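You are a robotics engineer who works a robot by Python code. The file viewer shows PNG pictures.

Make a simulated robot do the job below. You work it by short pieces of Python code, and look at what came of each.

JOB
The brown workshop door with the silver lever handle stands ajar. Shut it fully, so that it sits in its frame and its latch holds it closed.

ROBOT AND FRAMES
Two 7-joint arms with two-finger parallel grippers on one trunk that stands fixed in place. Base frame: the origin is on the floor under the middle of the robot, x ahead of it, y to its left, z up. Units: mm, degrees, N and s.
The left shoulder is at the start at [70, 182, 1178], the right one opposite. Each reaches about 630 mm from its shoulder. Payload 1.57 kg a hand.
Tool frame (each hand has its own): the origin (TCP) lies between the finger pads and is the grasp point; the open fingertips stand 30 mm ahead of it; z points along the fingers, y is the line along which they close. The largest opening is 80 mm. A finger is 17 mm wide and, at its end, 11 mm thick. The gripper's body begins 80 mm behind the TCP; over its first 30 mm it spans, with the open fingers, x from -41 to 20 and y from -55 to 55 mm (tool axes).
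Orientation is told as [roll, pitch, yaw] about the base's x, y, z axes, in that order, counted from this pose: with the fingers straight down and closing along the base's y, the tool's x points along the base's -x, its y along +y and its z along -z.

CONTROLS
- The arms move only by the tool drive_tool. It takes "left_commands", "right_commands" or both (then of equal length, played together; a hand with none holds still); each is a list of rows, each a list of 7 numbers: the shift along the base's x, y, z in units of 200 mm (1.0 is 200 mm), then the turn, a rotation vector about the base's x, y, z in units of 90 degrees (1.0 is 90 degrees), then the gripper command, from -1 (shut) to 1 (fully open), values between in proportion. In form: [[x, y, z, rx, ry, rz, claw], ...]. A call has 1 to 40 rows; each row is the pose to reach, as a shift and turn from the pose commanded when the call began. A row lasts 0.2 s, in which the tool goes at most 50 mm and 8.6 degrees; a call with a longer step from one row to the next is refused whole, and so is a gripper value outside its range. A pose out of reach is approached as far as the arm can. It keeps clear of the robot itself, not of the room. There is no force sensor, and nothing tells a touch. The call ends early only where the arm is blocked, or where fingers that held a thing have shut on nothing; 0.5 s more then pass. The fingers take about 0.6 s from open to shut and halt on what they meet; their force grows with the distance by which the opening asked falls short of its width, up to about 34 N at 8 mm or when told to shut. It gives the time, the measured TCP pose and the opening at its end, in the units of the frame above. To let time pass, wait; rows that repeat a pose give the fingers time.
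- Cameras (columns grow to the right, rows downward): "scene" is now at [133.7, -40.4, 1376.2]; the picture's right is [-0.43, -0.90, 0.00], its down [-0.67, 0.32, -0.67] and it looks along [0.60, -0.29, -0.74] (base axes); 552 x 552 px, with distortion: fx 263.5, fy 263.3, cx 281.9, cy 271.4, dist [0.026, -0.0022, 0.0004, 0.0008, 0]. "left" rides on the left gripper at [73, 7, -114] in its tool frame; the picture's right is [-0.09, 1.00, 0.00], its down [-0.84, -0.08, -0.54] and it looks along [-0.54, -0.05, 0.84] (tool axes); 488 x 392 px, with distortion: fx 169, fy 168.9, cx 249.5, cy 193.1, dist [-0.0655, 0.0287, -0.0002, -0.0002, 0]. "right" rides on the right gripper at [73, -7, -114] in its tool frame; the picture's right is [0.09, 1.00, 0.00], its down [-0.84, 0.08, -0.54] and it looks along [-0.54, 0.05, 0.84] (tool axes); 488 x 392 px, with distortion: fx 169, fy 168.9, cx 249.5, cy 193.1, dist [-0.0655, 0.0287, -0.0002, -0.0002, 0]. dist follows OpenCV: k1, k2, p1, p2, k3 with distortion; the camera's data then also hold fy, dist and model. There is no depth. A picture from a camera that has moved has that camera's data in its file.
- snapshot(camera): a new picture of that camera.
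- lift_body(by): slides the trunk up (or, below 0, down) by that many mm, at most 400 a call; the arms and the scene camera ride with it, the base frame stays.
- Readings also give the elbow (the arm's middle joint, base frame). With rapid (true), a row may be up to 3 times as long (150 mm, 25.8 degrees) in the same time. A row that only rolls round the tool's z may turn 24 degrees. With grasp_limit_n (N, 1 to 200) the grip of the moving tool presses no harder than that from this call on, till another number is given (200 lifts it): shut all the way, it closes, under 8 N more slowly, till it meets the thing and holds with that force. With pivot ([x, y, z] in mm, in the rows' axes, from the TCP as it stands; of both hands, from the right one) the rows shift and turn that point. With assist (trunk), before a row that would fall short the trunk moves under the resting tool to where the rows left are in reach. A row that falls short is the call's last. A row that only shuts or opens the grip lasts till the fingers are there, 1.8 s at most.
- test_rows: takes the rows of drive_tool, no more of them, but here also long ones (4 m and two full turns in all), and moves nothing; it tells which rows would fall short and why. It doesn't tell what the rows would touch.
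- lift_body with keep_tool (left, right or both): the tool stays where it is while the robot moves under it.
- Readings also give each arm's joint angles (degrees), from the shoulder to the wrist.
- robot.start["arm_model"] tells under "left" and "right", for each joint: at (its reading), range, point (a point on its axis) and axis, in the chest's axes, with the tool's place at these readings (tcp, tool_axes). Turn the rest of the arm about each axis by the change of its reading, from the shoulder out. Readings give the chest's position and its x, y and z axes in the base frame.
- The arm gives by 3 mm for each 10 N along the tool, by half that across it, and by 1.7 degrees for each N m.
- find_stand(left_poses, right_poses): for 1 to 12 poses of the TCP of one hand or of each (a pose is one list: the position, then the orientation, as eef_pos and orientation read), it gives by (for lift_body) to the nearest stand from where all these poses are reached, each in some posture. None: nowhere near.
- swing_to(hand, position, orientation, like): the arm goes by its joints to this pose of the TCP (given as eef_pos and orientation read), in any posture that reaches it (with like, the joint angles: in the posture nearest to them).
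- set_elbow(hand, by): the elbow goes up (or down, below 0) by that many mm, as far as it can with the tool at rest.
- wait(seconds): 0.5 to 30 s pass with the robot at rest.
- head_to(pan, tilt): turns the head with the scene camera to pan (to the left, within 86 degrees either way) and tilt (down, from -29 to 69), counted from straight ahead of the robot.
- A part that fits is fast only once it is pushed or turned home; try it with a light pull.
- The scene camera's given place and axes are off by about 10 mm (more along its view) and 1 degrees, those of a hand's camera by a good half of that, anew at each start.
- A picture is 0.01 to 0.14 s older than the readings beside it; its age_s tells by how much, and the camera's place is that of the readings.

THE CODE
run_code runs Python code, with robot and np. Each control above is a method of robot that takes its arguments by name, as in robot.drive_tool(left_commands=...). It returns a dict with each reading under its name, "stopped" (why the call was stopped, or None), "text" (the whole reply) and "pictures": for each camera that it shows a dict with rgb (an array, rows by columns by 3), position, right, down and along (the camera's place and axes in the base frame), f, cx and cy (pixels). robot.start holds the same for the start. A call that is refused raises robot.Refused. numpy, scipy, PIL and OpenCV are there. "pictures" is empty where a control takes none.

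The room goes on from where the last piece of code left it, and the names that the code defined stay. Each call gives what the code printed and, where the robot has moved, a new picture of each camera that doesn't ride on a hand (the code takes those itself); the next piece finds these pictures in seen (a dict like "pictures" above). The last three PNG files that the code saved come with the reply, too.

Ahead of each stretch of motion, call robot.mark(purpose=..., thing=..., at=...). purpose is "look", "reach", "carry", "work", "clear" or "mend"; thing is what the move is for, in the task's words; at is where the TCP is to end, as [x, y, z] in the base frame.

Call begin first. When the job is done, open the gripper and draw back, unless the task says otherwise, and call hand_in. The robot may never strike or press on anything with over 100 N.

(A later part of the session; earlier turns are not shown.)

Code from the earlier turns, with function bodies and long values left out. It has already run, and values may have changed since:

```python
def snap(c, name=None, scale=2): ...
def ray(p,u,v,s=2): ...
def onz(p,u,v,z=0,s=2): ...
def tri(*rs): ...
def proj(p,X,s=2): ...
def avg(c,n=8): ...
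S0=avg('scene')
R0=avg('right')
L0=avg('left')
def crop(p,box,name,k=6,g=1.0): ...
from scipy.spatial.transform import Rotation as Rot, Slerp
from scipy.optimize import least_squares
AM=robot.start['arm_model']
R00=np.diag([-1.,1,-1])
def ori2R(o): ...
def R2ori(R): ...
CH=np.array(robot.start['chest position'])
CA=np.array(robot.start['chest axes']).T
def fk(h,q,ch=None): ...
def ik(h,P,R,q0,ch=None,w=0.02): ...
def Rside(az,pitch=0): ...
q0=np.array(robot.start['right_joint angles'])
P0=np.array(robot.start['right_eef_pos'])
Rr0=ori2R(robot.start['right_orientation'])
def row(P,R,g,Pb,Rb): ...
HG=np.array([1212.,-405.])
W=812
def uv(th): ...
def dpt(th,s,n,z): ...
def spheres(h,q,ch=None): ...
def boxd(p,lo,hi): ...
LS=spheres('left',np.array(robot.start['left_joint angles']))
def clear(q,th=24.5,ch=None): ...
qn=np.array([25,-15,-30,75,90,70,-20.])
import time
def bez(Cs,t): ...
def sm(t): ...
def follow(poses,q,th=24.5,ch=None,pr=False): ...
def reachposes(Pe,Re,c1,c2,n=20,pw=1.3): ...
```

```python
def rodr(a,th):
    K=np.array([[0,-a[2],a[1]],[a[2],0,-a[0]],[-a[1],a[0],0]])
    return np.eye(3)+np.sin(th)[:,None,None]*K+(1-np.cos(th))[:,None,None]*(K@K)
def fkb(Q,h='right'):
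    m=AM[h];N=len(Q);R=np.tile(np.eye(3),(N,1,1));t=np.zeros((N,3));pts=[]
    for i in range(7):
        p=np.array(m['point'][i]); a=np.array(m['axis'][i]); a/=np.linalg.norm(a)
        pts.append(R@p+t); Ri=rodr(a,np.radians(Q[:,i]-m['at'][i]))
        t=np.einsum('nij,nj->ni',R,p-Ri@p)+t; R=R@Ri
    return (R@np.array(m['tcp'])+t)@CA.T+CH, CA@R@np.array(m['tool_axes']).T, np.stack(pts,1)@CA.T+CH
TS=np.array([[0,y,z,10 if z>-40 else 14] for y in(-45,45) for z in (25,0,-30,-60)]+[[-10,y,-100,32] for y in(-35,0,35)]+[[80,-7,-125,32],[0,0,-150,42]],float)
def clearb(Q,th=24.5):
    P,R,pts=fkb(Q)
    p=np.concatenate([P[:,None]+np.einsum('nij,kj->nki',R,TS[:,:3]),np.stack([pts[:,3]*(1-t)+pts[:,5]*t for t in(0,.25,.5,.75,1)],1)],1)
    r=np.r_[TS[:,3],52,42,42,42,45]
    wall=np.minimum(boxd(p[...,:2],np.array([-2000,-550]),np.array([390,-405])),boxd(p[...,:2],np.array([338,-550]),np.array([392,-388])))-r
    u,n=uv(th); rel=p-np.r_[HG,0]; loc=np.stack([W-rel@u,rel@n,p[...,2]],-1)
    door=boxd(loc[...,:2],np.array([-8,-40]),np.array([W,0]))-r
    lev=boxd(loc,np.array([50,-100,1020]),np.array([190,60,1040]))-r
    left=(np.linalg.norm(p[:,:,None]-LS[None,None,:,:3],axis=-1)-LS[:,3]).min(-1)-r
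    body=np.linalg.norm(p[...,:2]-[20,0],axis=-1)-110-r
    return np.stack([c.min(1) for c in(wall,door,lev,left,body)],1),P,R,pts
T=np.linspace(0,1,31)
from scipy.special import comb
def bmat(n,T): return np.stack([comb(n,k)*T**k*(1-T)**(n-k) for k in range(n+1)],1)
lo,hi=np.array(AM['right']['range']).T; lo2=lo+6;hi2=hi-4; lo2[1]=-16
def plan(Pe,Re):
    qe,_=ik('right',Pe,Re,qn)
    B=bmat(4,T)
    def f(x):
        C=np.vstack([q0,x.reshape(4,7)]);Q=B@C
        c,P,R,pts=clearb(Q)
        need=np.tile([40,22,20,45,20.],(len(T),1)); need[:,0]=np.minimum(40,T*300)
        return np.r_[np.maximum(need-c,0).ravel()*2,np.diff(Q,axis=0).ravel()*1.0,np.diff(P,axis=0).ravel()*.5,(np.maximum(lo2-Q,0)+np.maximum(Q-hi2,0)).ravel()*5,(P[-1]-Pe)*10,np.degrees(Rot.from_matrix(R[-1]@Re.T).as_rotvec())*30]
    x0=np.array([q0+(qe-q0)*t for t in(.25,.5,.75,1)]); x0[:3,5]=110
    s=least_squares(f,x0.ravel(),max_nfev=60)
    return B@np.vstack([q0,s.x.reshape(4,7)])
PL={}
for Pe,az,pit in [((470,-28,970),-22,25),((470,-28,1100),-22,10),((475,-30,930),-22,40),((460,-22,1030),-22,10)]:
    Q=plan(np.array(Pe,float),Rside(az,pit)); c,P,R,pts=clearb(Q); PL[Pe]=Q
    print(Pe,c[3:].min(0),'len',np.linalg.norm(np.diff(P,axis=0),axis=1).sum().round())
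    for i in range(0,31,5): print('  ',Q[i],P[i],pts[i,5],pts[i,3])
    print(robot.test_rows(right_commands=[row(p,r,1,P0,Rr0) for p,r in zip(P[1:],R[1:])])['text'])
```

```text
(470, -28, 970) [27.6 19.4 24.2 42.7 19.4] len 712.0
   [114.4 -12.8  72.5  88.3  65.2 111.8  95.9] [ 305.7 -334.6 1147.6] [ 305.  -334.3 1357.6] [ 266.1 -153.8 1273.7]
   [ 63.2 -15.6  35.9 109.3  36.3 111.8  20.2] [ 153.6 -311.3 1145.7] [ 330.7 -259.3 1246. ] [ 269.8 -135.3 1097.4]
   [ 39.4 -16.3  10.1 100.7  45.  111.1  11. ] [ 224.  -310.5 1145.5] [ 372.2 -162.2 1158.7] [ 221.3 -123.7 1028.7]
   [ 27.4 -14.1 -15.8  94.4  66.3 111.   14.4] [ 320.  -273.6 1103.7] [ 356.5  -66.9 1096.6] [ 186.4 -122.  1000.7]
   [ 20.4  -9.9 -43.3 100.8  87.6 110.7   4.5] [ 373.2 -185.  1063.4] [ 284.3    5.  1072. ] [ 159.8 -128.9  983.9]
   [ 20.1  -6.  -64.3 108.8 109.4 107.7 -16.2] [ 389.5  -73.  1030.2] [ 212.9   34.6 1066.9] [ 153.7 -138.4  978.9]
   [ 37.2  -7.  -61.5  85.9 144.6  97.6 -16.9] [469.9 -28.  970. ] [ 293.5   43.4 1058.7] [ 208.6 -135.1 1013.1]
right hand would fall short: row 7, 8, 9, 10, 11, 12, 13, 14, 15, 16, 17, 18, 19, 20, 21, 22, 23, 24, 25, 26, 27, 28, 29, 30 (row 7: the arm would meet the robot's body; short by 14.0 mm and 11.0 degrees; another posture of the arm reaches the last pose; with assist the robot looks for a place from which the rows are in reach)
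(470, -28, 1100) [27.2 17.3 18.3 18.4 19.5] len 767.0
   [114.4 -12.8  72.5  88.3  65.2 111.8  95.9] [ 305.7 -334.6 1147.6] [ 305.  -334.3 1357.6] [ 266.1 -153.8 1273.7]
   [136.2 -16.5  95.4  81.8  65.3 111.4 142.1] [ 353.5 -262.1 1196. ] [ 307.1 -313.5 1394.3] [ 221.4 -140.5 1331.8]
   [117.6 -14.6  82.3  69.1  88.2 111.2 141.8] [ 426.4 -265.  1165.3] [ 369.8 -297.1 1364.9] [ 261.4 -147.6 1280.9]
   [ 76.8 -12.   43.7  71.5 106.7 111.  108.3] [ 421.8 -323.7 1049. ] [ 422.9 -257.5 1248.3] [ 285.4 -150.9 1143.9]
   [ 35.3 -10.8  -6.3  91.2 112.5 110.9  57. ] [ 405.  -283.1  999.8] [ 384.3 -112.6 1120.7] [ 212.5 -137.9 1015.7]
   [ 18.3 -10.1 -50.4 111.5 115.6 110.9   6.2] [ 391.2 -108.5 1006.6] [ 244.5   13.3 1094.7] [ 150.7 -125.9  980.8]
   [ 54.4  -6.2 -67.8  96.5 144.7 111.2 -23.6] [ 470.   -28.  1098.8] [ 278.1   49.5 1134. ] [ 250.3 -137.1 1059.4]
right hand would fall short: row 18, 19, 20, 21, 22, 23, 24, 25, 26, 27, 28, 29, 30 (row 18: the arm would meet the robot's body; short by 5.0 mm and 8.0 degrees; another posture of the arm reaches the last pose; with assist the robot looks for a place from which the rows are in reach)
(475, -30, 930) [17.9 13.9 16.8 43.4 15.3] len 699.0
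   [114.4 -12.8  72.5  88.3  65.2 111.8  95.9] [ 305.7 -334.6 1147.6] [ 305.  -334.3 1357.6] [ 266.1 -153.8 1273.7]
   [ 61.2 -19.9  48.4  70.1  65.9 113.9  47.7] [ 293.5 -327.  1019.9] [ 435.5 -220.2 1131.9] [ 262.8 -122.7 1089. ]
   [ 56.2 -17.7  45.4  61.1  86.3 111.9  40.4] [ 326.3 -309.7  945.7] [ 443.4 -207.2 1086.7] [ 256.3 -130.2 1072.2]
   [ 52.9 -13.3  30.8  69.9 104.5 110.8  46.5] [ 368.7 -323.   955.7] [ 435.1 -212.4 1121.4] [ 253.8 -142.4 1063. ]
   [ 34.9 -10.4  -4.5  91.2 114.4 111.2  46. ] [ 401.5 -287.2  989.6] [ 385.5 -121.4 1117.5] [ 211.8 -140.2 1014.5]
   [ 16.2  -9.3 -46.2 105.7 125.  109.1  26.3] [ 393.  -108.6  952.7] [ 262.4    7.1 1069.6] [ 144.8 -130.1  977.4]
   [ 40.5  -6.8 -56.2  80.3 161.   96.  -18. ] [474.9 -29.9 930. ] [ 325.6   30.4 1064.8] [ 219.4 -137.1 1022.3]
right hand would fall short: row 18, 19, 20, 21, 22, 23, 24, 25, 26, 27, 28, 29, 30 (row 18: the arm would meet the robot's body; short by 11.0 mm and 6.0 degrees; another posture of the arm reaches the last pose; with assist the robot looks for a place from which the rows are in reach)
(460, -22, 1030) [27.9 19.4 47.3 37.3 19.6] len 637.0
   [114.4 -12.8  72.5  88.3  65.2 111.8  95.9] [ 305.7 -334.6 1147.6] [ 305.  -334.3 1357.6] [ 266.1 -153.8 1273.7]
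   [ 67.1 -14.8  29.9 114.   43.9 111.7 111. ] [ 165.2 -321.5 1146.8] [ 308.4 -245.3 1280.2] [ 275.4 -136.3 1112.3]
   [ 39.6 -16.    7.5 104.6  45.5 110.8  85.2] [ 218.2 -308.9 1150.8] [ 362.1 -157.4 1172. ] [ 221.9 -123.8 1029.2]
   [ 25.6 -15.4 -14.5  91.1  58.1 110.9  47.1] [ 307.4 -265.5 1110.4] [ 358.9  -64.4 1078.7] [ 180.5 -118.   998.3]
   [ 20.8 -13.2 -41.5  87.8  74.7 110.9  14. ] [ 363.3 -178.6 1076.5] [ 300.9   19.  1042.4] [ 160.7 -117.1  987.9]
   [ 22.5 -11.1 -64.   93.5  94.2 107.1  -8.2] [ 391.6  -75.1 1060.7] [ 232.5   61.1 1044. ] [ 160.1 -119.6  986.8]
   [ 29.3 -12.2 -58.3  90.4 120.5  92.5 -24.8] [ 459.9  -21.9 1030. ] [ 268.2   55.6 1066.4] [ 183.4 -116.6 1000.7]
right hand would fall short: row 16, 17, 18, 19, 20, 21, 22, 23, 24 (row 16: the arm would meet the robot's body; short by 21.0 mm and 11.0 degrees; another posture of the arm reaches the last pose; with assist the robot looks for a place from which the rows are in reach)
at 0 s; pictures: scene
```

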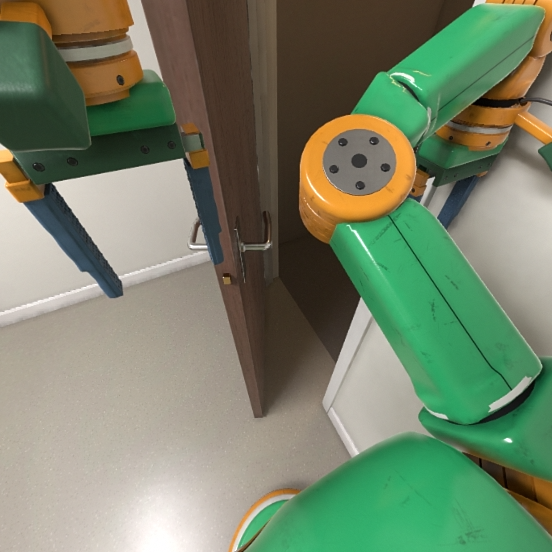

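```python
UP=np.array([0,0,1.]); ZL=1030; SB=60; NL=52
def gpose(th,al,ro,r=65,phi=0,back=0):
    u,n=uv(th); b=-u; a=np.radians(al); p=np.radians(ro)
    z=b*np.cos(a)+np.sin(a)*(-n*np.sin(p)-UP*np.cos(p)); y=n*np.cos(p)-UP*np.sin(p)
    R=np.stack([np.cross(y,z),y,z],1)
    Rl=Rot.from_rotvec(n*np.radians(phi)).as_matrix()
    return dpt(th,SB,NL,ZL)+Rl@(b*r-z*back), Rl@R
for th in (11,8):
  for al,ro in [(45,45),(45,65),(45,90),(35,65),(35,90)]:
    for dz in (0,-120,-240):
        ps=[gpose(th,al,ro,back=70),gpose(th,al,ro),gpose(4,al,ro),gpose(4,al,ro,phi=20),gpose(4,al,ro,phi=42),gpose(-.5,al,ro,phi=42),gpose(-.5,al,ro),gpose(0,al,ro,back=80)]
        t=robot.test_rows(right_commands=[row(P-[0,0,dz],R,1,P0,Rr0) for P,R in ps])['text']
        print(th,al,ro,dz,t[:170])
```

```text
11 45 45 0 right hand would fall short: row 1, 2, 3, 4, 5, 6, 8 (row 1: the arm would meet the robot's body; short by 190.0 mm and 43.0 degrees; another posture of the arm reaches t
11 45 45 -120 right hand would fall short: row 1, 2, 3, 4, 5, 8 (row 1: the arm would meet the robot's body; short by 171.0 mm and 41.0 degrees; another posture of the arm reaches the 
11 45 45 -240 right hand would fall short: row 1, 2, 3, 5, 6, 7 (row 1: the arm would meet the robot's body; short by 182.0 mm and 37.0 degrees; another posture of the arm reaches the 
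11 45 65 0 right hand would fall short: row 1, 2, 3, 4 (row 1: joint 2, 6 at its end (1 is at the shoulder); short by 227.0 mm and 61.0 degrees; another posture of the arm reaches t
11 45 65 -120 right hand would fall short: row 1, 2, 3, 4, 5, 6, 7, 8 (row 1: the arm would meet the robot's body; short by 195.0 mm and 56.0 degrees; another posture of the arm reache
11 45 65 -240 right hand would fall short: row 1, 2, 3, 4, 5, 7, 8 (row 1: the arm would meet the robot's body; short by 207.0 mm and 52.0 degrees; another posture of the arm reaches t
11 45 90 0 right hand would fall short: row 1, 2, 3, 4, 5 (row 1: joint 2, 6 at its end (1 is at the shoulder); short by 243.0 mm and 79.0 degrees; another posture of the arm reache
11 45 90 -120 right hand would fall short: row 1, 2 (row 1: joint 2, 6 at its end (1 is at the shoulder); short by 221.0 mm and 79.0 degrees; another posture of the arm reaches the las
11 45 90 -240 right hand would fall short: row 1, 2 (row 1: joint 2, 6 at its end (1 is at the shoulder); short by 241.0 mm and 78.0 degrees; another posture of the arm reaches the las
11 35 65 0 right hand would fall short: row 1, 2, 3, 4, 5, 6, 7, 8 (row 1: the arm would meet the robot's body; short by 204.0 mm and 61.0 degrees; another posture of the arm reache
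11 35 65 -120 right hand would fall short: row 1, 2 (row 1: joint 2, 6 at its end (1 is at the shoulder); short by 202.0 mm and 64.0 degrees; another posture of the arm reaches the las
11 35 65 -240 right hand would fall short: row 1, 2, 3, 4, 5, 7, 8 (row 1: the arm would meet the robot's body; short by 198.0 mm and 56.0 degrees; another posture of the arm reaches t
11 35 90 0 right hand would fall short: row 1, 2, 3, 4, 5, 8 (row 1: joint 2, 6 at its end (1 is at the shoulder); short by 233.0 mm and 82.0 degrees; another posture of the arm rea
11 35 90 -120 right hand would fall short: row 1, 2, 3, 4, 5, 6, 7, 8 (row 1: the arm would meet the robot's body; short by 196.0 mm and 76.0 degrees; another posture of the arm reache
11 35 90 -240 right hand would fall short: row 1, 2, 3, 4, 5, 6, 7, 8 (row 1: the arm would meet the robot's body; short by 217.0 mm and 76.0 degrees; another posture of the arm reache
8 45 45 0 right hand would fall short: row 1, 2, 3, 4, 5, 6, 8 (row 1: the arm would meet the robot's body; short by 157.0 mm and 40.0 degrees; another posture of the arm reaches t
8 45 45 -120 right hand would fall short: row 1, 2, 3, 4, 5 (row 1: the arm would meet the robot's body; short by 139.0 mm and 38.0 degrees; another posture of the arm reaches the las
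8 45 45 -240 right hand would fall short: row 1, 2, 3, 4, 5, 6, 7 (row 1: the arm would meet the robot's body; short by 145.0 mm and 33.0 degrees; another posture of the arm reaches t
8 45 65 0 right hand would fall short: row 1, 2, 3, 4 (row 1: joint 2, 6 at its end (1 is at the shoulder); short by 195.0 mm and 58.0 degrees; another posture of the arm reaches t
8 45 65 -120 right hand would fall short: row 1, 2, 3, 4, 5, 6, 7, 8 (row 1: the arm would meet the robot's body; short by 161.0 mm and 52.0 degrees; another posture of the arm reache
8 45 65 -240 right hand would fall short: row 1, 2, 3, 4, 5, 7, 8 (row 1: the arm would meet the robot's body; short by 178.0 mm and 50.0 degrees; another posture of the arm reaches t
8 45 90 0 right hand would fall short: row 1, 2, 3, 4, 5 (row 1: joint 2, 6 at its end (1 is at the shoulder); short by 211.0 mm and 78.0 degrees; another posture of the arm reache
8 45 90 -120 right hand would fall short: row 1, 2 (row 1: joint 2, 6 at its end (1 is at the shoulder); short by 187.0 mm and 77.0 degrees; another posture of the arm reaches the las
8 45 90 -240 right hand would fall short: row 1, 2 (row 1: joint 2, 6 at its end (1 is at the shoulder); short by 208.0 mm and 76.0 degrees; another posture of the arm reaches the las
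8 35 65 0 right hand would fall short: row 1, 2, 3, 4, 5, 6, 7, 8 (row 1: the arm would meet the robot's body; short by 175.0 mm and 58.0 degrees; another posture of the arm reache
8 35 65 -120 right hand would fall short: row 1, 2, 3, 4, 5, 6, 7, 8 (row 1: the arm would meet the robot's body; short by 151.0 mm and 56.0 degrees; another posture of the arm reache
8 35 65 -240 right hand would fall short: row 1, 2, 3, 4, 5, 7, 8 (row 1: the arm would meet the robot's body; short by 172.0 mm and 53.0 degrees; another posture of the arm reaches t
8 35 90 0 right hand would fall short: row 1, 2, 3, 4, 5, 8 (row 1: joint 2, 6 at its end (1 is at the shoulder); short by 201.0 mm and 79.0 degrees; another posture of the arm rea
8 35 90 -120 right hand would fall short: row 1, 2 (row 1: joint 2, 6 at its end (1 is at the shoulder); short by 176.0 mm and 79.0 degrees; another posture of the arm reaches the las
8 35 90 -240 right hand would fall short: row 1, 2 (row 1: joint 2, 6 at its end (1 is at the shoulder); short by 197.0 mm and 77.0 degrees; another posture of the arm reaches the las
at 0 s; pictures: scene
```

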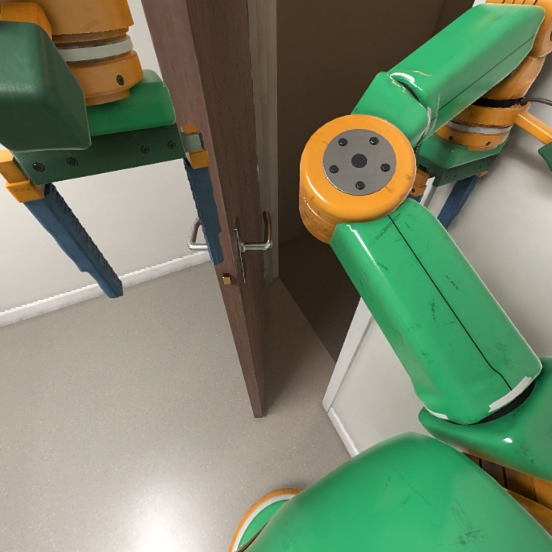

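```python
import re
def jac(h,q):
    Q=np.vstack([q,q+np.eye(7)*.01]);P,R,_=fkb(Q,h)
    return P[0],R[0],np.vstack([(P[1:]-P[0]).T,np.degrees(Rot.from_matrix(R[1:]@R[0].T).as_rotvec()).T*3])/.01
def step(h,q,P,R):
    q=q.copy()
    for it in range(8):
        p,r,J=jac(h,q); e=np.r_[P-p,np.degrees(Rot.from_matrix(R@r.T).as_rotvec())*3]
        if np.linalg.norm(e)<.3: break
        free=np.ones(7,bool)
        for k in range(3):
            Jf=J*free; dq=Jf.T@np.linalg.solve(Jf@Jf.T+.02*np.eye(6),e)
            bad=((q>=hi-.51)&(dq>0))|((q<=lo+.51)&(dq<0))
            if not bad.any(): break
            free&=~bad
        q=np.clip(q+dq*min(1,10/np.abs(dq).max()),lo+.5,hi-.5)
    return q,np.linalg.norm(e)
def track(h,q,ps):
    Q=[];E=[]
    for P,R in ps:
        q,e=step(h,q,P,R);Q.append(q);E.append(e)
    return np.array(Q),np.array(E)
def firstfail(t):
    m=re.search(r'\(row (\d+): ([^;]*)',t); return (int(m[1]),m[2]) if m else (None,t)
tests=[]
for Q in PL.values():
    P,R,_=fkb(Q); tests.append(list(zip(P[1:],R[1:])))
for al,ro,dz in [(45,45,0),(45,65,120),(45,90,240),(35,65,240),(35,90,240)]:
    Pe,Re=gpose(8,al,ro,back=70);Pe=Pe+[0,0,dz]; tests.append(reachposes(Pe,Re,P0*2/3+Pe/3,P0/3+Pe*2/3,40,1))
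for ps in tests:
    t0=time.time();k,why=firstfail(robot.test_rows(right_commands=[row(p,r,1,P0,Rr0) for p,r in ps])['text']);dt=time.time()-t0
    Q,E=track('right',q0,ps); print(k,why,round(dt,2),Q[k-2],Q[k-1],E[k-2:k],fkb(Q[k-1:k])[2][0,3])
```

```text
7 the arm would meet the robot's body 1.49 [ 61.5 -22.3  38.  108.6  33.  106.9  22.4] [ 55.  -22.4  32.1 107.1  34.  107.1  18.8] [0. 0.] [ 250.7 -109.  1074.9]
18 the arm would meet the robot's body 1.56 [118.2 -22.5 135.6  77.7  16.7  54.1 115.8] [119.3 -22.5 146.5  79.4  -3.   50.9 119. ] [0.2 4.4] [ 259.8 -109.2 1262.5]
18 the arm would meet the robot's body 1.35 [ 53.1 -22.4  36.4  77.7  93.5  98.4  45.4] [ 47.8 -22.4  27.5  82.1  96.6  98.7  44.8] [0. 0.] [ 236.5 -107.7 1053.9]
16 the arm would meet the robot's body 1.51 [ 24.1 -22.5  -7.3  91.1  52.4 104.5  51.8] [ 21.8 -22.5 -11.9  89.4  54.7 103.9  44.4] [0. 0.] [ 165.2  -93.5 1000. ]
15 the arm would meet the robot's body 0.44 [ 86.7 -22.5  46.7 100.4  96.  114.5 103.8] [ 84.4 -22.5  44.5 100.7  98.5 114.5 105.3] [12.6 14.7] [ 279.  -112.2 1173.1]
13 the arm would meet the robot's body 0.47 [ 94.4 -22.5  46.8  94.   87.5 114.5 101.4] [ 92.7 -22.5  44.5  93.8  89.5 114.5 102.5] [12.1 14.8] [ 277.4 -112.2 1203.2]
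11 the arm would meet the robot's body 0.48 [ 99.  -22.5  46.7  89.5  81.3 114.5  99.1] [ 97.6 -22.5  44.2  88.9  83.1 114.5  99.9] [ 9. 12.] [ 274.4 -112.1 1220.9]
14 the arm would meet the robot's body 0.45 [102.5 -22.5  47.6  90.   85.5 114.5  99.9] [101.5 -22.5  45.7  89.5  87.3 114.5 100.7] [11.2 13.5] [ 271.2 -112.5 1234.5]
11 the arm would meet the robot's body 0.5 [ 98.8 -22.5  46.3  92.9  82.5 114.5  95. ] [ 97.4 -22.5  43.8  92.7  84.4 114.5  95.3] [ 8.3 11.4] [ 274.5 -112.1 1220.4]
at 0 s; pictures: scene
```

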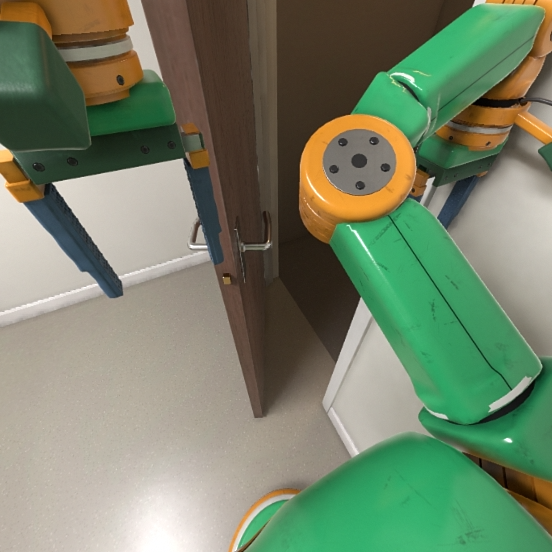

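```python
def onpl(p,u,v,ax,val,s=2):
    o,d=ray(p,u,v,s); return o+d*(val-o[ax])/d[ax]
def cr(u,v,box,k): return (box[0]+(u+.5)/k)*2-.5,(box[1]+(v+.5)/k)*2-.5
b=(170,90)
for nm,uvs,x in [('inner',[(172,1055),(290,650),(395,300)],392),('outer',[(80,1045),(290,510),(380,250)],342),('wall',[(272,430),(370,230)],342)]:
    print(nm,[onpl(R0,*cr(u,v,b,6),0,x) for u,v in uvs])
for nm,uvs in [('inner',[(75,412),(165,365),(360,250)]),('outer',[(108,326),(250,272),(385,216)])]:
    print('L',nm,[onpl(L0,u,v,1,-385) for u,v in uvs])
crop(S0,(400,130,520,260),'a.png',8); crop(L0,(20,90,210,220),'b.png',6); crop(S0,(310,280,400,470),'c.png',5)
```

```text
inner [array([ 392. , -381.3, 1158.9]), array([ 392. , -380. , 1036.9]), array([ 392. , -376.3,  688.6])]
outer [array([ 342. , -380.2, 1191. ]), array([ 342. , -377.3, 1052.5]), array([ 342. , -378.4,  791. ])]
wall [array([ 342. , -389.3, 1006.9]), array([ 342. , -386.5,  751.6])]
L inner [array([ 393.7, -385. , 1107.9]), array([ 394.8, -385. , 1022.4]), array([ 390.6, -385. ,  413.4])]
L outer [array([ 341.2, -385. , 1043.4]), array([ 341.8, -385. ,  834.9]), array([ 336.5, -385. ,  140.4])]
at 0 s; pictures: a.png, b.png, c.png
```

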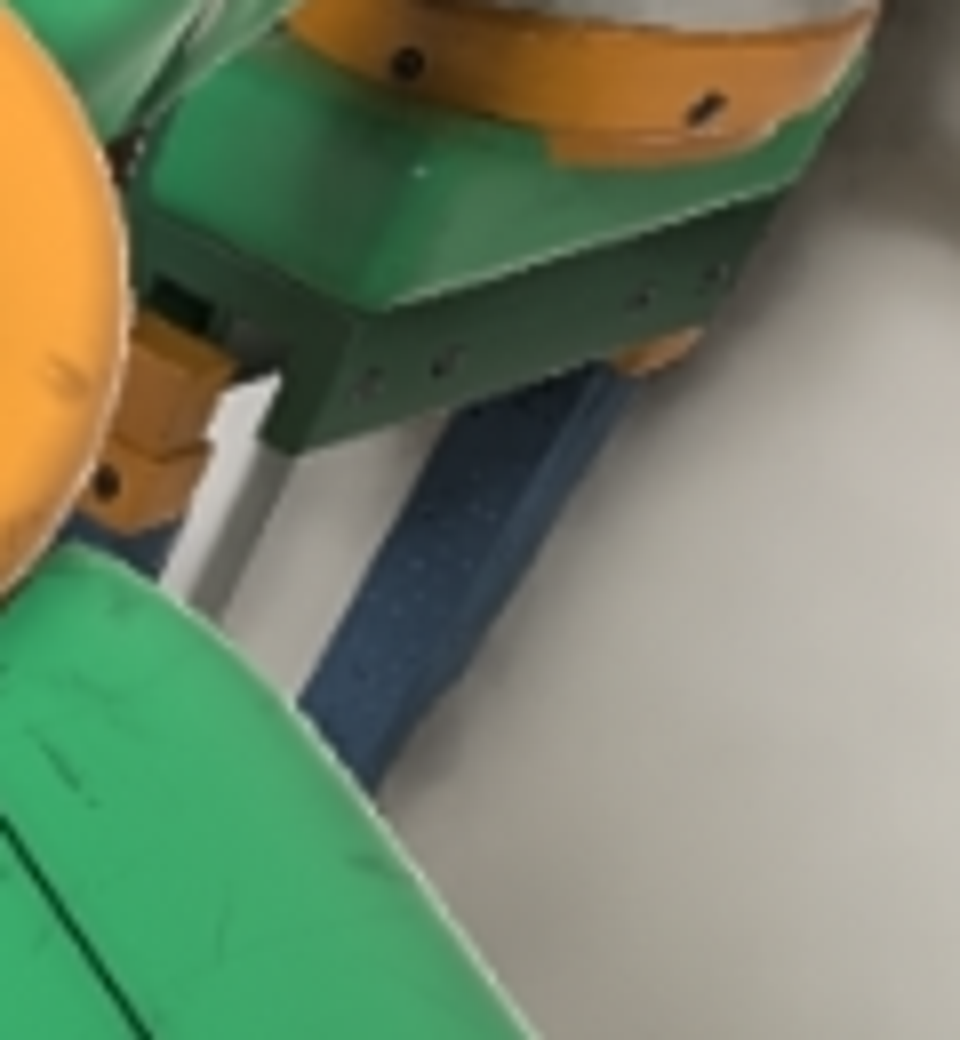

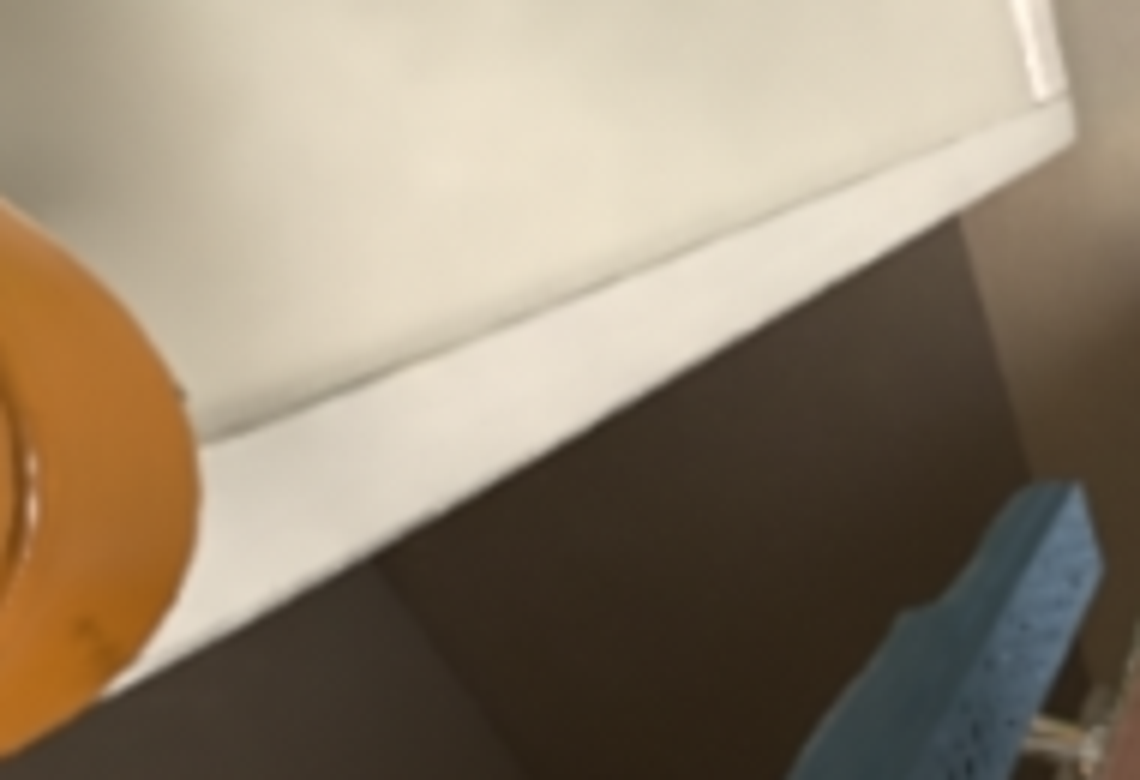

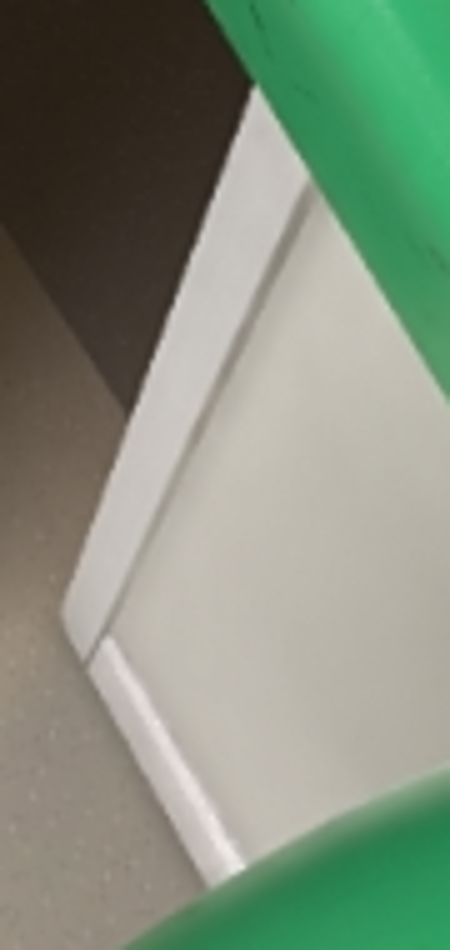

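```python
HG=np.array([1208.,-398.]); W=808
print(dpt(24.2,0,0,0),dpt(24.2,-10,-20,0),dpt(24.2,60,-92,0))
TS=np.array([[0,y,z,10 if z>-40 else 14] for y in(-31,31) for z in (25,0,-30,-60)]+[[-10,y,-100,32] for y in(-25,0,25)]+[[80,-7,-125,32],[0,0,-150,42]],float)
def clearb(Q,th=24.2):
    P,R,pts=fkb(Q)
    p=np.concatenate([P[:,None]+np.einsum('nij,kj->nki',R,TS[:,:3]),np.stack([pts[:,3]*(1-t)+pts[:,5]*t for t in(0,.25,.5,.75,1)],1)],1)
    r=np.r_[TS[:,3],52,42,42,42,45]
    wall=np.minimum(boxd(p[...,:2],np.array([-2000,-550]),np.array([390,-395])),boxd(p[...,:2],np.array([340,-550]),np.array([394,-382])))-r
    u,n=uv(th); rel=p-np.r_[HG,0]; loc=np.stack([W-rel@u,rel@n,p[...,2]],-1)
    door=boxd(loc[...,:2],np.array([-8,-40]),np.array([W,0]))-r
    lev=boxd(loc,np.array([50,-100,1020]),np.array([190,60,1040]))-r
    left=(np.linalg.norm(p[:,:,None]-LS[None,None,:,:3],axis=-1)-LS[:,3]).min(-1)-r
    body=(np.linalg.norm(p[...,:2]-[40,0],axis=-1)-140-r)[:,list(range(13))+[17]]
    return np.stack([c.min(1) for c in(wall,door,lev,left,body)],1),P,R,pts
for d in [(0,40,0),(0,55,-20),(0,60,-50),(0,70,-80),(0,80,-120),(15,70,-60)]:
    ps=[(P0+np.array(d)*t,Rr0) for t in(.33,.66,1)]
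    Q,E=track('right',q0,ps); print(d,Q[-1],E[-1].round(1),robot.test_rows(right_commands=[row(p,r,1,P0,Rr0) for p,r in ps])['text'][:150])
qa=track('right',q0,[(P0+np.array([0,55,-50])*t,Rr0) for t in(.33,.66,1)])[0][-1]
rng=np.random.default_rng(0)
for tgt,Rt in [((380,-190,1000),gpose(10,50,45)[1]),((380,-190,950),gpose(10,60,30)[1]),((380,-120,960),gpose(10,50,45)[1])]:
    def f(q):
        Q=qa+(q-qa)*T[:,None];c,P,R,pts=clearb(Q)
        return np.r_[np.maximum(np.array([40,40,40,45,30.])-c,0).ravel()*3,(np.maximum(lo+[6,15,6,6,6,6,20]-q,0)+np.maximum(q-hi+[6,6,6,6,12,10,30],0))*20,(P[-1]-tgt)*.5,np.degrees(Rot.from_matrix(R[-1]@Rt.T).as_rotvec())*1,max(q[2]+20,0)*10]
    best=min((least_squares(f,np.array([25,-5,-30,90,130,100,100])+rng.normal(0,15,7),max_nfev=50) for k in range(5)),key=lambda s:s.cost)
    Q=qa+(best.x-qa)*T[:,None];c,P,R,pts=clearb(Q);print(tgt,best.cost.round(),c.min(0))
    for i in range(0,31,6): print('  ',Q[i],P[i],pts[i,5],pts[i,3])
PL0=np.array(robot.start['left_eef_pos']);RL0=ori2R(robot.start['left_orientation']); ql0=np.array(robot.start['left_joint angles'])
def Rtilt(az,pit,spin=0):
    a=np.radians(az); return Rot.from_rotvec(np.array([np.sin(a),-np.cos(a),0])*np.radians(90-pit)).as_matrix()@R00@Rot.from_euler('z',spin,degrees=True).as_matrix()
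for z in (1140,1200,1260):
  for pit in (15,30):
    ps=[(dpt(24.2,30,45,z),Rtilt(-35,pit+10))]+[(dpt(th,25,14,z),Rtilt(-58+(th-8)*1.2,pit)) for th in (24,20,16,14,12,11,10,9,8,7)]
    print(z,pit,robot.test_rows(left_commands=[row(p,r,-1,PL0,RL0) for p,r in ps])['text'][:200])
```

```text
[471.  -66.8   0. ] [453.7 -80.9   0. ] [ 488.  -175.3    0. ]
(0, 40, 0) [113.2 -21.2  71.5  93.7  64.4 113.8  98.5] 0.0 every row is in reach
(0, 55, -20) [108.9 -22.5  70.8  97.3  67.3 114.5  97.5] 8.7 every row is in reach
(0, 60, -50) [101.7 -22.5  69.5 101.9  72.6 114.5  95.2] 14.5 every row is in reach
(0, 70, -80) [ 95.6 -22.5  70.2 105.   77.9 114.5  94.3] 23.6 every row is in reach
(0, 80, -120) [ 87.1 -22.5  71.1 107.8  85.9 114.5  94.3] 32.3 every row is in reach
(15, 70, -60) [100.7 -22.5  72.   97.4  75.8 114.5 100.8] 20.0 every row is in reach
(380, -190, 1000) 58356.0 [16.7 31.7 40.3 16.  13. ]
   [100.9 -22.5  68.4 102.5  73.1 114.5  94.6] [ 309.7 -290.9 1098. ] [ 311.8 -298.6 1307.9] [ 275.  -117.  1225.3]
   [ 80.3 -20.6  46.8 100.9  71.6 113.4  51.8] [ 285.9 -332.2 1096.6] [ 339.9 -263.5 1287.5] [ 280.4 -119.7 1157.4]
   [ 59.7 -18.7  25.2  99.3  70.1 112.3   9. ] [ 282.2 -342.6 1105.9] [ 369.7 -205.5 1238.7] [ 262.1 -120.2 1089.3]
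   [ 39.2 -16.8   3.6  97.8  68.7 111.3 -33.8] [ 297.5 -319.6 1102.2] [ 376.5 -133.2 1158. ] [ 220.3 -119.4 1029.3]
   [ 18.6 -14.9 -18.   96.2  67.2 110.2 -76.6] [ 311.5 -266.3 1070.1] [ 335.5  -57.8 1062.4] [ 157.6 -118.3  986. ]
   [  -2.   -13.   -39.6   94.6   65.8  109.1 -119.4] [ 296.2 -190.5 1014.9] [237.8   9.  985.3] [  80.7 -118.1  967.5]
(380, -190, 950) 73140.0 [15.6 29.6 40.8 16.3 27.3]
   [100.9 -22.5  68.4 102.5  73.1 114.5  94.6] [ 309.7 -290.9 1098. ] [ 311.8 -298.6 1307.9] [ 275.  -117.  1225.3]
   [ 81.  -20.7  52.4  96.8  89.1 113.5 104.1] [ 347.1 -317.5 1066.6] [ 354.7 -272.  1271.5] [ 280.8 -120.9 1158. ]
   [ 61.1 -18.8  36.4  91.1 105.2 112.5 113.6] [ 379.9 -312.3 1012.9] [ 391.8 -231.2 1206.2] [ 264.  -123.5 1091.2]
   [ 41.1 -17.   20.5  85.5 121.3 111.4 123.1] [ 384.1 -274.1  925.2] [ 403.4 -180.6 1112.2] [ 225.4 -125.1 1032.3]
   [ 21.2 -15.1   4.5  79.8 137.4 110.4 132.6] [ 326.9 -212.6  817. ] [ 370.3 -125.7 1003.1] [ 167.9 -126.   988.7]
   [  1.3 -13.3 -11.5  74.1 153.5 109.4 142.1] [ 191.2 -144.6  729.9] [282.9 -72.8 904.7] [  97.4 -126.8  966.6]
(380, -120, 960) 73833.0 [15.3 30.2 42.5 16.1 28.4]
   [100.9 -22.5  68.4 102.5  73.1 114.5  94.6] [ 309.7 -290.9 1098. ] [ 311.8 -298.6 1307.9] [ 275.  -117.  1225.3]
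   [ 80.9 -20.8  52.1  97.6  89.2 113.5 104.1] [ 346.2 -317.6 1067.6] [ 352.4 -271.5 1272.3] [ 280.6 -120.2 1157.8]
   [ 60.9 -19.1  35.8  92.7 105.3 112.5 113.6] [ 379.6 -312.4 1016.4] [ 387.9 -230.  1209.4] [ 263.4 -122.1 1090.9]
   [ 40.8 -17.4  19.5  87.8 121.4 111.4 123.1] [ 386.9 -272.7  931.8] [ 399.3 -178.1 1118.8] [ 224.3 -123.  1032.1]
   [ 20.8 -15.7   3.2  82.9 137.5 110.4 132.6] [ 334.8 -207.3  825. ] [ 367.7 -121.3 1013.7] [ 166.4 -123.3  988.7]
   [  0.8 -14.1 -13.1  78.1 153.7 109.4 142.1] [ 204.  -133.   736.6] [283.8 -65.7 918.8] [  95.4 -123.4  967.2]
1140 15 every row is in reach
1140 30 left hand would fall short: row 10, 11 (row 10: joint 2 at its end (1 is at the shoulder); short by 9.0 mm and 1.0 degrees; no clear posture reaches the last pose from here; it does with the tool turn
1200 15 every row is in reach
1200 30 left hand would fall short: row 9, 10, 11 (row 9: the arm would meet the robot's body; short by 12.0 mm and 1.0 degrees; no clear posture reaches the last pose from here; it does with the tool turned 
1260 15 left hand would fall short: row 6, 7, 8, 9, 10, 11 (row 6: the arm would meet the other arm; short by 24.0 mm and 3.0 degrees; the last pose is in reach with the trunk moved by 50.0 mm; with assist th
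1260 30 left hand would fall short: row 6, 7, 8, 9, 10, 11 (row 6: the arm would meet the other arm; short by 27.0 mm and 2.0 degrees; no clear posture reaches the last pose from here; with assist the robot l
at 0 s; pictures: scene
```

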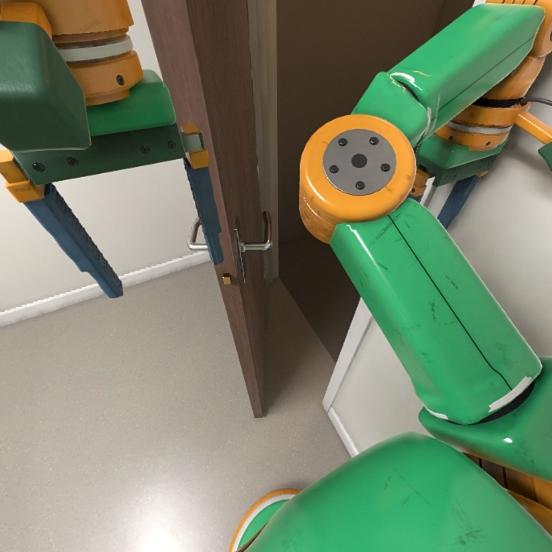

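```python
def tippose(th,s,n,z,R): return dpt(th,s,n,z)-R[:,2]*30,R
ths=(24,18,12,9,8,7,6,5,4,3)
for z in (1110,1160):
  for pit,aze in ((0,-58),(10,-58),(0,-68),(10,-68)):
    ps=[tippose(24.2,40,35,z,Rtilt(-35,pit+15))]+[tippose(th,35,5,z,Rtilt(aze+(th-6)*1.2,pit)) for th in ths]
    k,w=firstfail(robot.test_rows(left_commands=[row(p,r,-1,PL0,RL0) for p,r in ps])['text']); print(z,pit,aze,k and ths[k-2],w)
def clearc(P,R,th):
    p=P[:,None]+np.einsum('nij,kj->nki',R,np.vstack([TS[:,:3],[0,0,-210]])); r=np.r_[TS[:,3],45]
    wall=np.minimum(boxd(p[...,:2],np.array([-2000,-550]),np.array([390,-395])),boxd(p[...,:2],np.array([340,-550]),np.array([394,-382])))-r
    u,n=uv(th); rel=p-np.r_[HG,0]; loc=np.stack([W-rel@u,rel@n,p[...,2]],-1)
    door=boxd(loc[...,:2],np.array([-8,-40]),np.array([W,0]))-r
    return np.stack([wall.min(1),door.min(1)],1)
def cpath(Pe,Re,x,n=24):
    t=np.linspace(0,1,n+1)[1:]; rv=Rot.from_matrix(Re@Rr0.T).as_rotvec()
    B=bmat(4,t)
    P=B@np.array([P0,P0+x[0:3],(P0+Pe)/2+x[3:6],Pe+x[6:9],Pe])
    V=B@np.array([0*rv,np.radians(x[9:12]),rv*.5+np.radians(x[12:15]),rv*.9+np.radians(x[15:18]),rv])
    return P,Rot.from_rotvec(V).as_matrix()@Rr0
xm=np.array([-15,50,-10,-50,0,0,-60,0,0]+[0]*9,float); sg=np.array([25,15,40,70,60,100,40,40,60]+[10]*3+[35]*3+[20]*3)
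res=[];t0=time.time()
while time.time()-t0<70:
    al=rng.choice([35,45]);ro=rng.choice([50,70,90]);dz=rng.choice([0,120,240])
    Pe,Re=gpose(7,al,ro,back=55);Pe=Pe+[0,0,dz]
    for k in range(500):
        x=xm+sg*rng.normal(size=18);P,R=cpath(Pe,Re,x);c=clearc(P,R,7)
        if (c[:,0]>=np.minimum(25,-6+np.arange(24)*5)).all() and c[:,1].min()>22: break
    else: continue
    k,w=firstfail(robot.test_rows(right_commands=[row(p,r,1,P0,Rr0) for p,r in zip(P,R)])['text'])
    res.append((k or 99,al,ro,dz,w,x))
res.sort(key=lambda r:-r[0]);print(len(res))
for r in res[:15]: print(r[:5],r[5].round())
```

```text
1110 0 -58 24 joint 5 at its end (1 is at the shoulder)
1110 10 -58 24 joint 5 at its end (1 is at the shoulder)
1110 0 -68 4 joint 2 at its end (1 is at the shoulder)
1110 10 -68 4 joint 2 at its end (1 is at the shoulder)
1160 0 -58 24 joint 5 at its end (1 is at the shoulder)
1160 10 -58 4 joint 2 at its end (1 is at the shoulder)
1160 0 -68 4 joint 2 at its end (1 is at the shoulder)
1160 10 -68 4 joint 2 at its end (1 is at the shoulder)
173
(18, np.int64(45), np.int64(70), np.int64(240), "the arm would meet the robot's body") [ -18.   40.    3. -118.  134.  252.   23.  -57.    5.    1.   10.    1.
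   66.   -4.   22.   11.    5.  -32.]
(14, np.int64(35), np.int64(50), np.int64(120), "the arm would meet the robot's body") [-29.  56.  67. -67. 104.   7.  16.  52.   5.   5.  -6. -18.  63.   5.
  52.   6.  35.  18.]
(13, np.int64(35), np.int64(50), np.int64(240), "the arm would meet the robot's body") [-22.  31.   7. -49. 103. 163. -54.  46. -43. -18.   7.  10.  98. -81.
   5.  46. -28.  12.]
(12, np.int64(45), np.int64(50), np.int64(120), "the arm would meet the robot's body") [  -6.   53.  -18. -128.   72.  -44.  -87.   31.  -30.    1.    0.    3.
   80.  -11.   39.   -3.  -40.    9.]
(11, np.int64(45), np.int64(90), np.int64(0), "the arm would meet the robot's body") [ -24.   56.   -6. -101.   50.  214.  -87.  102.   25.   31.   -7.   -5.
   45.   26.  -37.    9.   -8.   15.]
(11, np.int64(35), np.int64(50), np.int64(240), "the arm would meet the robot's body") [  -5.   60.   17.  -69.  127.   70. -126.   25.    7.    7.    7.   -6.
   26.   31.  -13.   -3.  -15.  -17.]
(10, np.int64(35), np.int64(50), np.int64(120), "the arm would meet the robot's body") [-18.  60.  23.   0. 135. 117. -90. -33. 140.  -7.  -0.  17.  60.  -2.
   8. -33. -18.  -7.]
(10, np.int64(35), np.int64(70), np.int64(120), "the arm would meet the robot's body") [-50.  72.  53. -89.  31. -15. -50.  61. -16.  18.  -3.  -1.  66.  10.
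 -71.   4. -26. -33.]
(10, np.int64(45), np.int64(50), np.int64(240), "the arm would meet the robot's body") [ -11.   42.  -45. -104.   39.  -26.  -98.   32.  -51.    6.   -1.    8.
    6.   16.   35.   41.    1.    0.]
(10, np.int64(35), np.int64(50), np.int64(240), "the arm would meet the robot's body") [-22.  51. -81. -48.  85.  95. -96.  27.  23.   8.  -9. -11.  16.  36.
  13. -35.  22.  31.]
(9, np.int64(45), np.int64(70), np.int64(0), "the arm would meet the robot's body") [ 20.  52. -23. -84.  53. -70. -97.  22.  31.   6.  -8.   3.  32. -17.
  -9.  -6.  30.  18.]
(9, np.int64(35), np.int64(70), np.int64(240), "the arm would meet the robot's body") [   9.   46.  -60.  -17.  124. -128.  -47.  -15.   74.    0.  -13.  -20.
   51.   -1.  -26.   -4.   -0.  -16.]
(9, np.int64(35), np.int64(50), np.int64(120), "the arm would meet the robot's body") [ -24.   51.  -30. -120.   55.  148.  -78.   29.   60.   12.   -4.   -7.
  -11.   61.   -3.  -15.  -23.   13.]
(9, np.int64(35), np.int64(50), np.int64(120), "the arm would meet the robot's body") [ -27.   44.  -60. -131.    5.  148.  -96.   94.   13.   17.   -4.   -6.
  -36.   65.  -25.  -11.   22.  -22.]
(9, np.int64(35), np.int64(50), np.int64(0), "the arm would meet the robot's body") [  -9.   46. -105. -139.   -8.  -44. -130.   73.   55.    9.   -7.   10.
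   -7.   13.   -7.   22.   13.    2.]
at 0 s; pictures: scene
```

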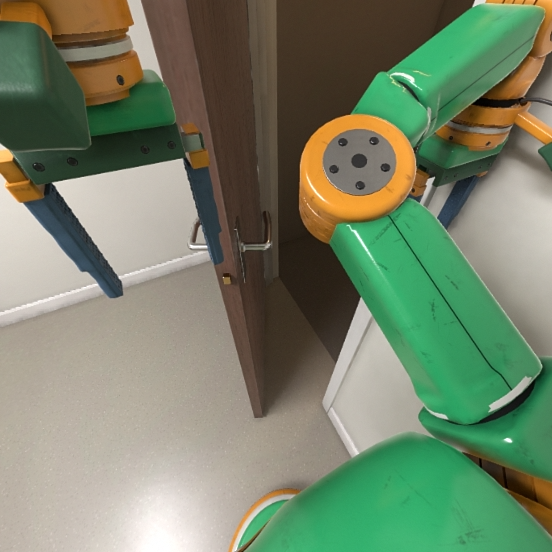

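```python
def plan2(Pe,Re,th,j6m=104,qg=None,gap=60):
    qe,_=ik('right',Pe,Re,np.array([25,-5,-20,85,110,70,130.]) if qg is None else qg)
    B=bmat(4,T); ramp=np.minimum(1,T*5)
    lo3=np.tile(lo+10,(len(T),1)); hi3=np.tile(hi-12,(len(T),1)); lo3[:,1]=-17+9*np.clip(T*2.5-.6,0,1); hi3[:,5]=113-(113-j6m)*np.minimum(1,T*2.5)
    def f(x):
        Q=B@np.vstack([q0,x.reshape(4,7)]); c,P,R,pts=clearb(Q,th)
        need=np.tile([25,28,15,-100,20.],(len(T),1)); need[:,0]=-8+33*ramp; need[:,1]=20+8*ramp
        w=pts[:,5]-pts[:,1]; dif=90+np.degrees(np.arctan2(w[:,2],w[:,0]))-Q[:,0]
        dR=np.degrees(Rot.from_matrix(R[1:]@R[:-1].transpose(0,2,1)).as_rotvec())
        return np.r_[np.maximum(need-c,0).ravel()*3,np.diff(Q,axis=0).ravel(),np.diff(P,axis=0).ravel()*.6,dR.ravel()*1.5,(np.maximum(lo3-Q,0)+np.maximum(Q-hi3,0)).ravel()*5,np.maximum(12+20*ramp-dif,0)*2,(P[-1]-Pe)*10,np.degrees(Rot.from_matrix(R[-1]@Re.T).as_rotvec())*30]
    x0=np.array([[80,-15,40,100,55,110,100],[50,-15,10,100,60,100,100],[30,-10,-25,100,100,90,120],qe])
    s=least_squares(f,x0.ravel(),max_nfev=60)
    return B@np.vstack([q0,s.x.reshape(4,7)])
PL={}
for al,ro,dz in [(45,90,0),(45,70,0),(45,70,150)]:
    Pe,Re=gpose(5,al,ro,back=60);Pe=Pe+[0,0,dz]
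    Q=plan2(Pe,Re,5); c,P,R,pts=clearb(Q,5); PL[al,ro,dz]=Q
    print(al,ro,dz,c[5:].min(0),c[:6,0],'len',np.linalg.norm(np.diff(P,axis=0),axis=1).sum().round())
    for i in range(0,31,5): print('  ',Q[i],P[i],pts[i,5],pts[i,3])
    print(robot.test_rows(right_commands=[row(p,r,1,P0,Rr0) for p,r in zip(P[1:],R[1:])])['text'])
```

```text
45 90 0 [ 19.2  27.8  14.8 -14.3  86.2] [ 1.4  5.7  2.4  5.2 11.3 19.2] len 300.0
   [114.4 -12.8  72.5  88.3  65.2 111.8  95.9] [ 305.7 -334.6 1147.6] [ 305.  -334.3 1357.6] [ 266.1 -153.8 1273.7]
   [ 63.4 -19.5  12.3 100.8  74.4 111.  113. ] [ 317.2 -328.5 1162.7] [ 354.  -158.9 1280.9] [ 265.8 -112.8 1104.1]
   [ 33.4 -12.6 -15.4 112.2  80.2 104.1 125.9] [ 340.3 -296.9 1140.2] [ 326.4  -89.5 1170.5] [ 205.1 -128.  1012.4]
   [ 20.9  -5.9 -25.8 114.9  85.5  99.1 135.7] [ 362.6 -273.8 1114.2] [ 302.5  -72.6 1112.4] [ 166.6 -149.2  982.7]
   [ 20.5  -5.2 -28.6 107.3  91.5  97.3 143.6] [ 396.8 -251.7 1086. ] [ 312.3  -59.5 1087. ] [ 165.  -150.9  981.7]
   [ 24.7  -8.  -28.   94.   97.6  93.4 151.3] [ 441.9 -227.8 1057.3] [ 338.8  -45.3 1069.8] [ 178.2 -140.6  990.6]
   [ 23.7  -3.5 -22.9  85.5 101.5  75.2 160.6] [ 493.5 -240.7 1030.1] [ 358.5  -79.9 1030.2] [ 177.  -159.4  986.7]
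right hand would fall short: row 10, 11, 12, 13, 14, 15, 16, 17, 18, 19, 20, 21, 22, 23, 24, 25, 26, 27, 28, 29, 30 (row 10: the arm would meet the robot's body; short by 9.0 mm and 5.0 degrees; another posture of the arm reaches the last pose; with assist the robot looks for a place from which the rows are in reach)
45 70 0 [ 19.4  27.8  14.8 -22.   80.9] [ 1.4  6.   2.4  5.  11.2 19.4] len 294.0
   [114.4 -12.8  72.5  88.3  65.2 111.8  95.9] [ 305.7 -334.6 1147.6] [ 305.  -334.3 1357.6] [ 266.1 -153.8 1273.7]
   [ 64.7 -19.6  12.  101.9  75.2 111.  113.7] [ 318.2 -328.2 1168.8] [ 347.9 -158.8 1289.2] [ 267.5 -112.6 1108.8]
   [ 35.5 -12.7 -16.8 114.5  82.3 104.2 127.1] [ 345.1 -292.4 1151.7] [ 318.3  -86.8 1185.1] [ 211.  -127.1 1017.7]
   [ 24.4  -6.1 -26.6 118.6  89.6  99.4 136.7] [ 370.3 -269.  1130.2] [ 295.8  -72.7 1136.2] [ 178.2 -148.2  989.1]
   [ 25.9  -5.4 -27.  112.7  98.7  98.3 143.5] [ 407.3 -253.4 1108.3] [ 310.6  -67.9 1126.2] [ 183.2 -150.5  991.6]
   [ 31.4  -8.  -24.2 101.8 109.5  96.9 149.4] [ 453.  -234.5 1080.4] [ 341.4  -62.8 1127. ] [ 200.2 -142.  1004.7]
   [ 29.2  -2.7 -20.8  97.2 120.6  84.9 156.3] [ 493.3 -243.2 1044.5] [ 357.5  -91.3 1095.3] [ 195.  -163.2  997.5]
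right hand would fall short: row 9, 10, 11, 12, 13, 14, 15, 16, 17, 18, 19, 20, 21, 22, 23, 24, 25, 26, 27, 28, 29, 30 (row 9: the arm would meet the robot's body; short by 3.0 mm and 2.0 degrees; another posture of the arm reaches the last pose; with assist the robot looks for a place from which the rows are in reach)
45 70 150 [ 18.3  27.7 112.1 -42.5  63.6] [ 1.4  5.7  3.3  6.7 12.3 18.3] len 403.0
   [114.4 -12.8  72.5  88.3  65.2 111.8  95.9] [ 305.7 -334.6 1147.6] [ 305.  -334.3 1357.6] [ 266.1 -153.8 1273.7]
   [ 77.9 -18.7  18.1 110.2  55.  110.5  93.7] [ 223.8 -330.5 1201.6] [ 292.8 -191.6 1343.2] [ 279.5 -117.9 1154.6]
   [ 54.  -14.9  -9.9 120.3  62.2 105.5 100.4] [ 250.7 -312.  1220.6] [ 290.  -112.  1271.4] [ 253.6 -121.6 1072. ]
   [ 43.1  -9.8 -22.1 121.3  75.9 102.5 110.1] [ 312.6 -291.2 1220.1] [ 290.5  -82.4 1222.1] [ 231.7 -136.  1035.5]
   [ 43.   -7.5 -25.7 116.3  90.3 102.9 119.2] [ 374.1 -268.1 1209. ] [ 303.6  -70.3 1209.2] [ 232.1 -143.1 1033.9]
   [ 49.6  -8.  -24.  107.9 105.1 104.1 126.2] [ 429.1 -249.1 1203.7] [ 326.1  -67.4 1225.5] [ 247.6 -141.7 1053.8]
   [ 56.3  -6.9 -16.8  98.6 124.7  99.6 131.9] [ 493.3 -243.3 1194.5] [ 357.5  -91.3 1245.3] [ 262.3 -148.5 1075.6]
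right hand would fall short: row 17, 18, 19, 20, 21, 22, 23, 24, 25, 26, 27, 28, 29, 30 (row 17: the arm would meet the robot's body; short by 8.0 mm and 2.0 degrees; the last pose is in reach with the trunk moved by 50.0 mm; with assist the robot looks for a place from which the rows are in reach)
at 0 s; pictures: scene
```

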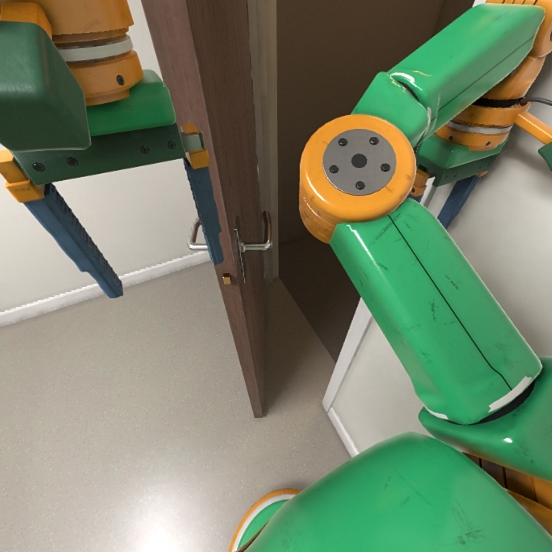

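```python
ST={'left':(PL0.copy(),RL0.copy()),'right':(P0.copy(),Rr0.copy())}
def rows(h,ps,g):
    Pb,Rb=ST[h]; g=np.broadcast_to(g,len(ps))
    return [[float(v) for v in row(p,r,gg,Pb,Rb)] for (p,r),gg in zip(ps,g)]
def test(h,ps,g=0): return robot.test_rows(**{h+'_commands':rows(h,ps,g)})['text']
def drive(h,ps,g,**kw):
    global last
    last=robot.drive_tool(**{h+'_commands':rows(h,ps,g)},**kw); print(last['text'])
    if last['stopped']: ST[h]=(np.array(last[h+'_eef_pos']),ori2R(last[h+'_orientation']))
    else: ST[h]=(np.array(ps[-1][0],float),ps[-1][1])
    print('cmd',ps[-1][0],R2ori(ps[-1][1])); return last
def curve(A,B,ctrl=(),n=10,ease=True):
    sl=Slerp([0,1],Rot.from_matrix([A[1],B[1]])); ts=np.linspace(0,1,n+1)[1:]
    if ease: ts=.5*ts+.5*sm(ts)
    return [(bez([A[0],*ctrl,B[0]],t),sl(min(t,1)).as_matrix()) for t in ts]
ZP=1135
def lpush(th,n=8): return tippose(th,40,n,ZP,Rtilt(-68+(th-6)*1.2,10+(th-6)*.4))
pre=lpush(24.2,40)
ps=curve(ST['left'],pre,[(440,10,1160)],12)
t=test('left',ps+[lpush(th) for th in np.linspace(24.2,5.5,12)],-1); print(t)
if t=='every row is in reach':
    robot.mark(purpose='reach',thing='brown workshop door',at=[float(v) for v in pre[0]])
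    drive('left',ps,np.clip(np.linspace(.7,-2.3,12),-1,1))
    L1=snap('left',scale=2); S1=snap('scene'); R1=snap('right')
```

```text
every row is in reach
time: 3.4
left_eef_pos: [503.9, -23.2, 1142.8]
left_orientation: [-66.4, -41.6, 27.6]
left_finger_gap: 0.2
left_joint angles: [103.6, 36.4, -100.4, 102.3, -133.1, 22.0, -77.4]
left_elbow: [252.4, 293.7, 1214.6]
right_eef_pos: [307.2, -335.8, 1147.3]
right_orientation: [0.1, 0.1, 0.0]
right_finger_gap: 80.1
right_joint angles: [114.4, -12.7, 72.5, 88.3, 65.1, 111.8, 95.8]
right_elbow: [266.8, -157.0, 1273.8]
left joints allow a turn about the tool's z of: [140.0, -330.0]
trunk travel left (down, up): [-815.0, 125.0]
chest position: [4.0, -0.1, 1178.1]
chest axes: [[1.0, 0.0, -0.0031], [0.0, 1.0, 0.0005], [0.0031, -0.0005, 1.0]]
head pan, tilt: [-25.8, 48.0]
cmd [ 504.   -26.  1143.9] [-66.7 -41.4  27.9]
at 3 s; pictures: scene, left.png, scene.png, right.png
```

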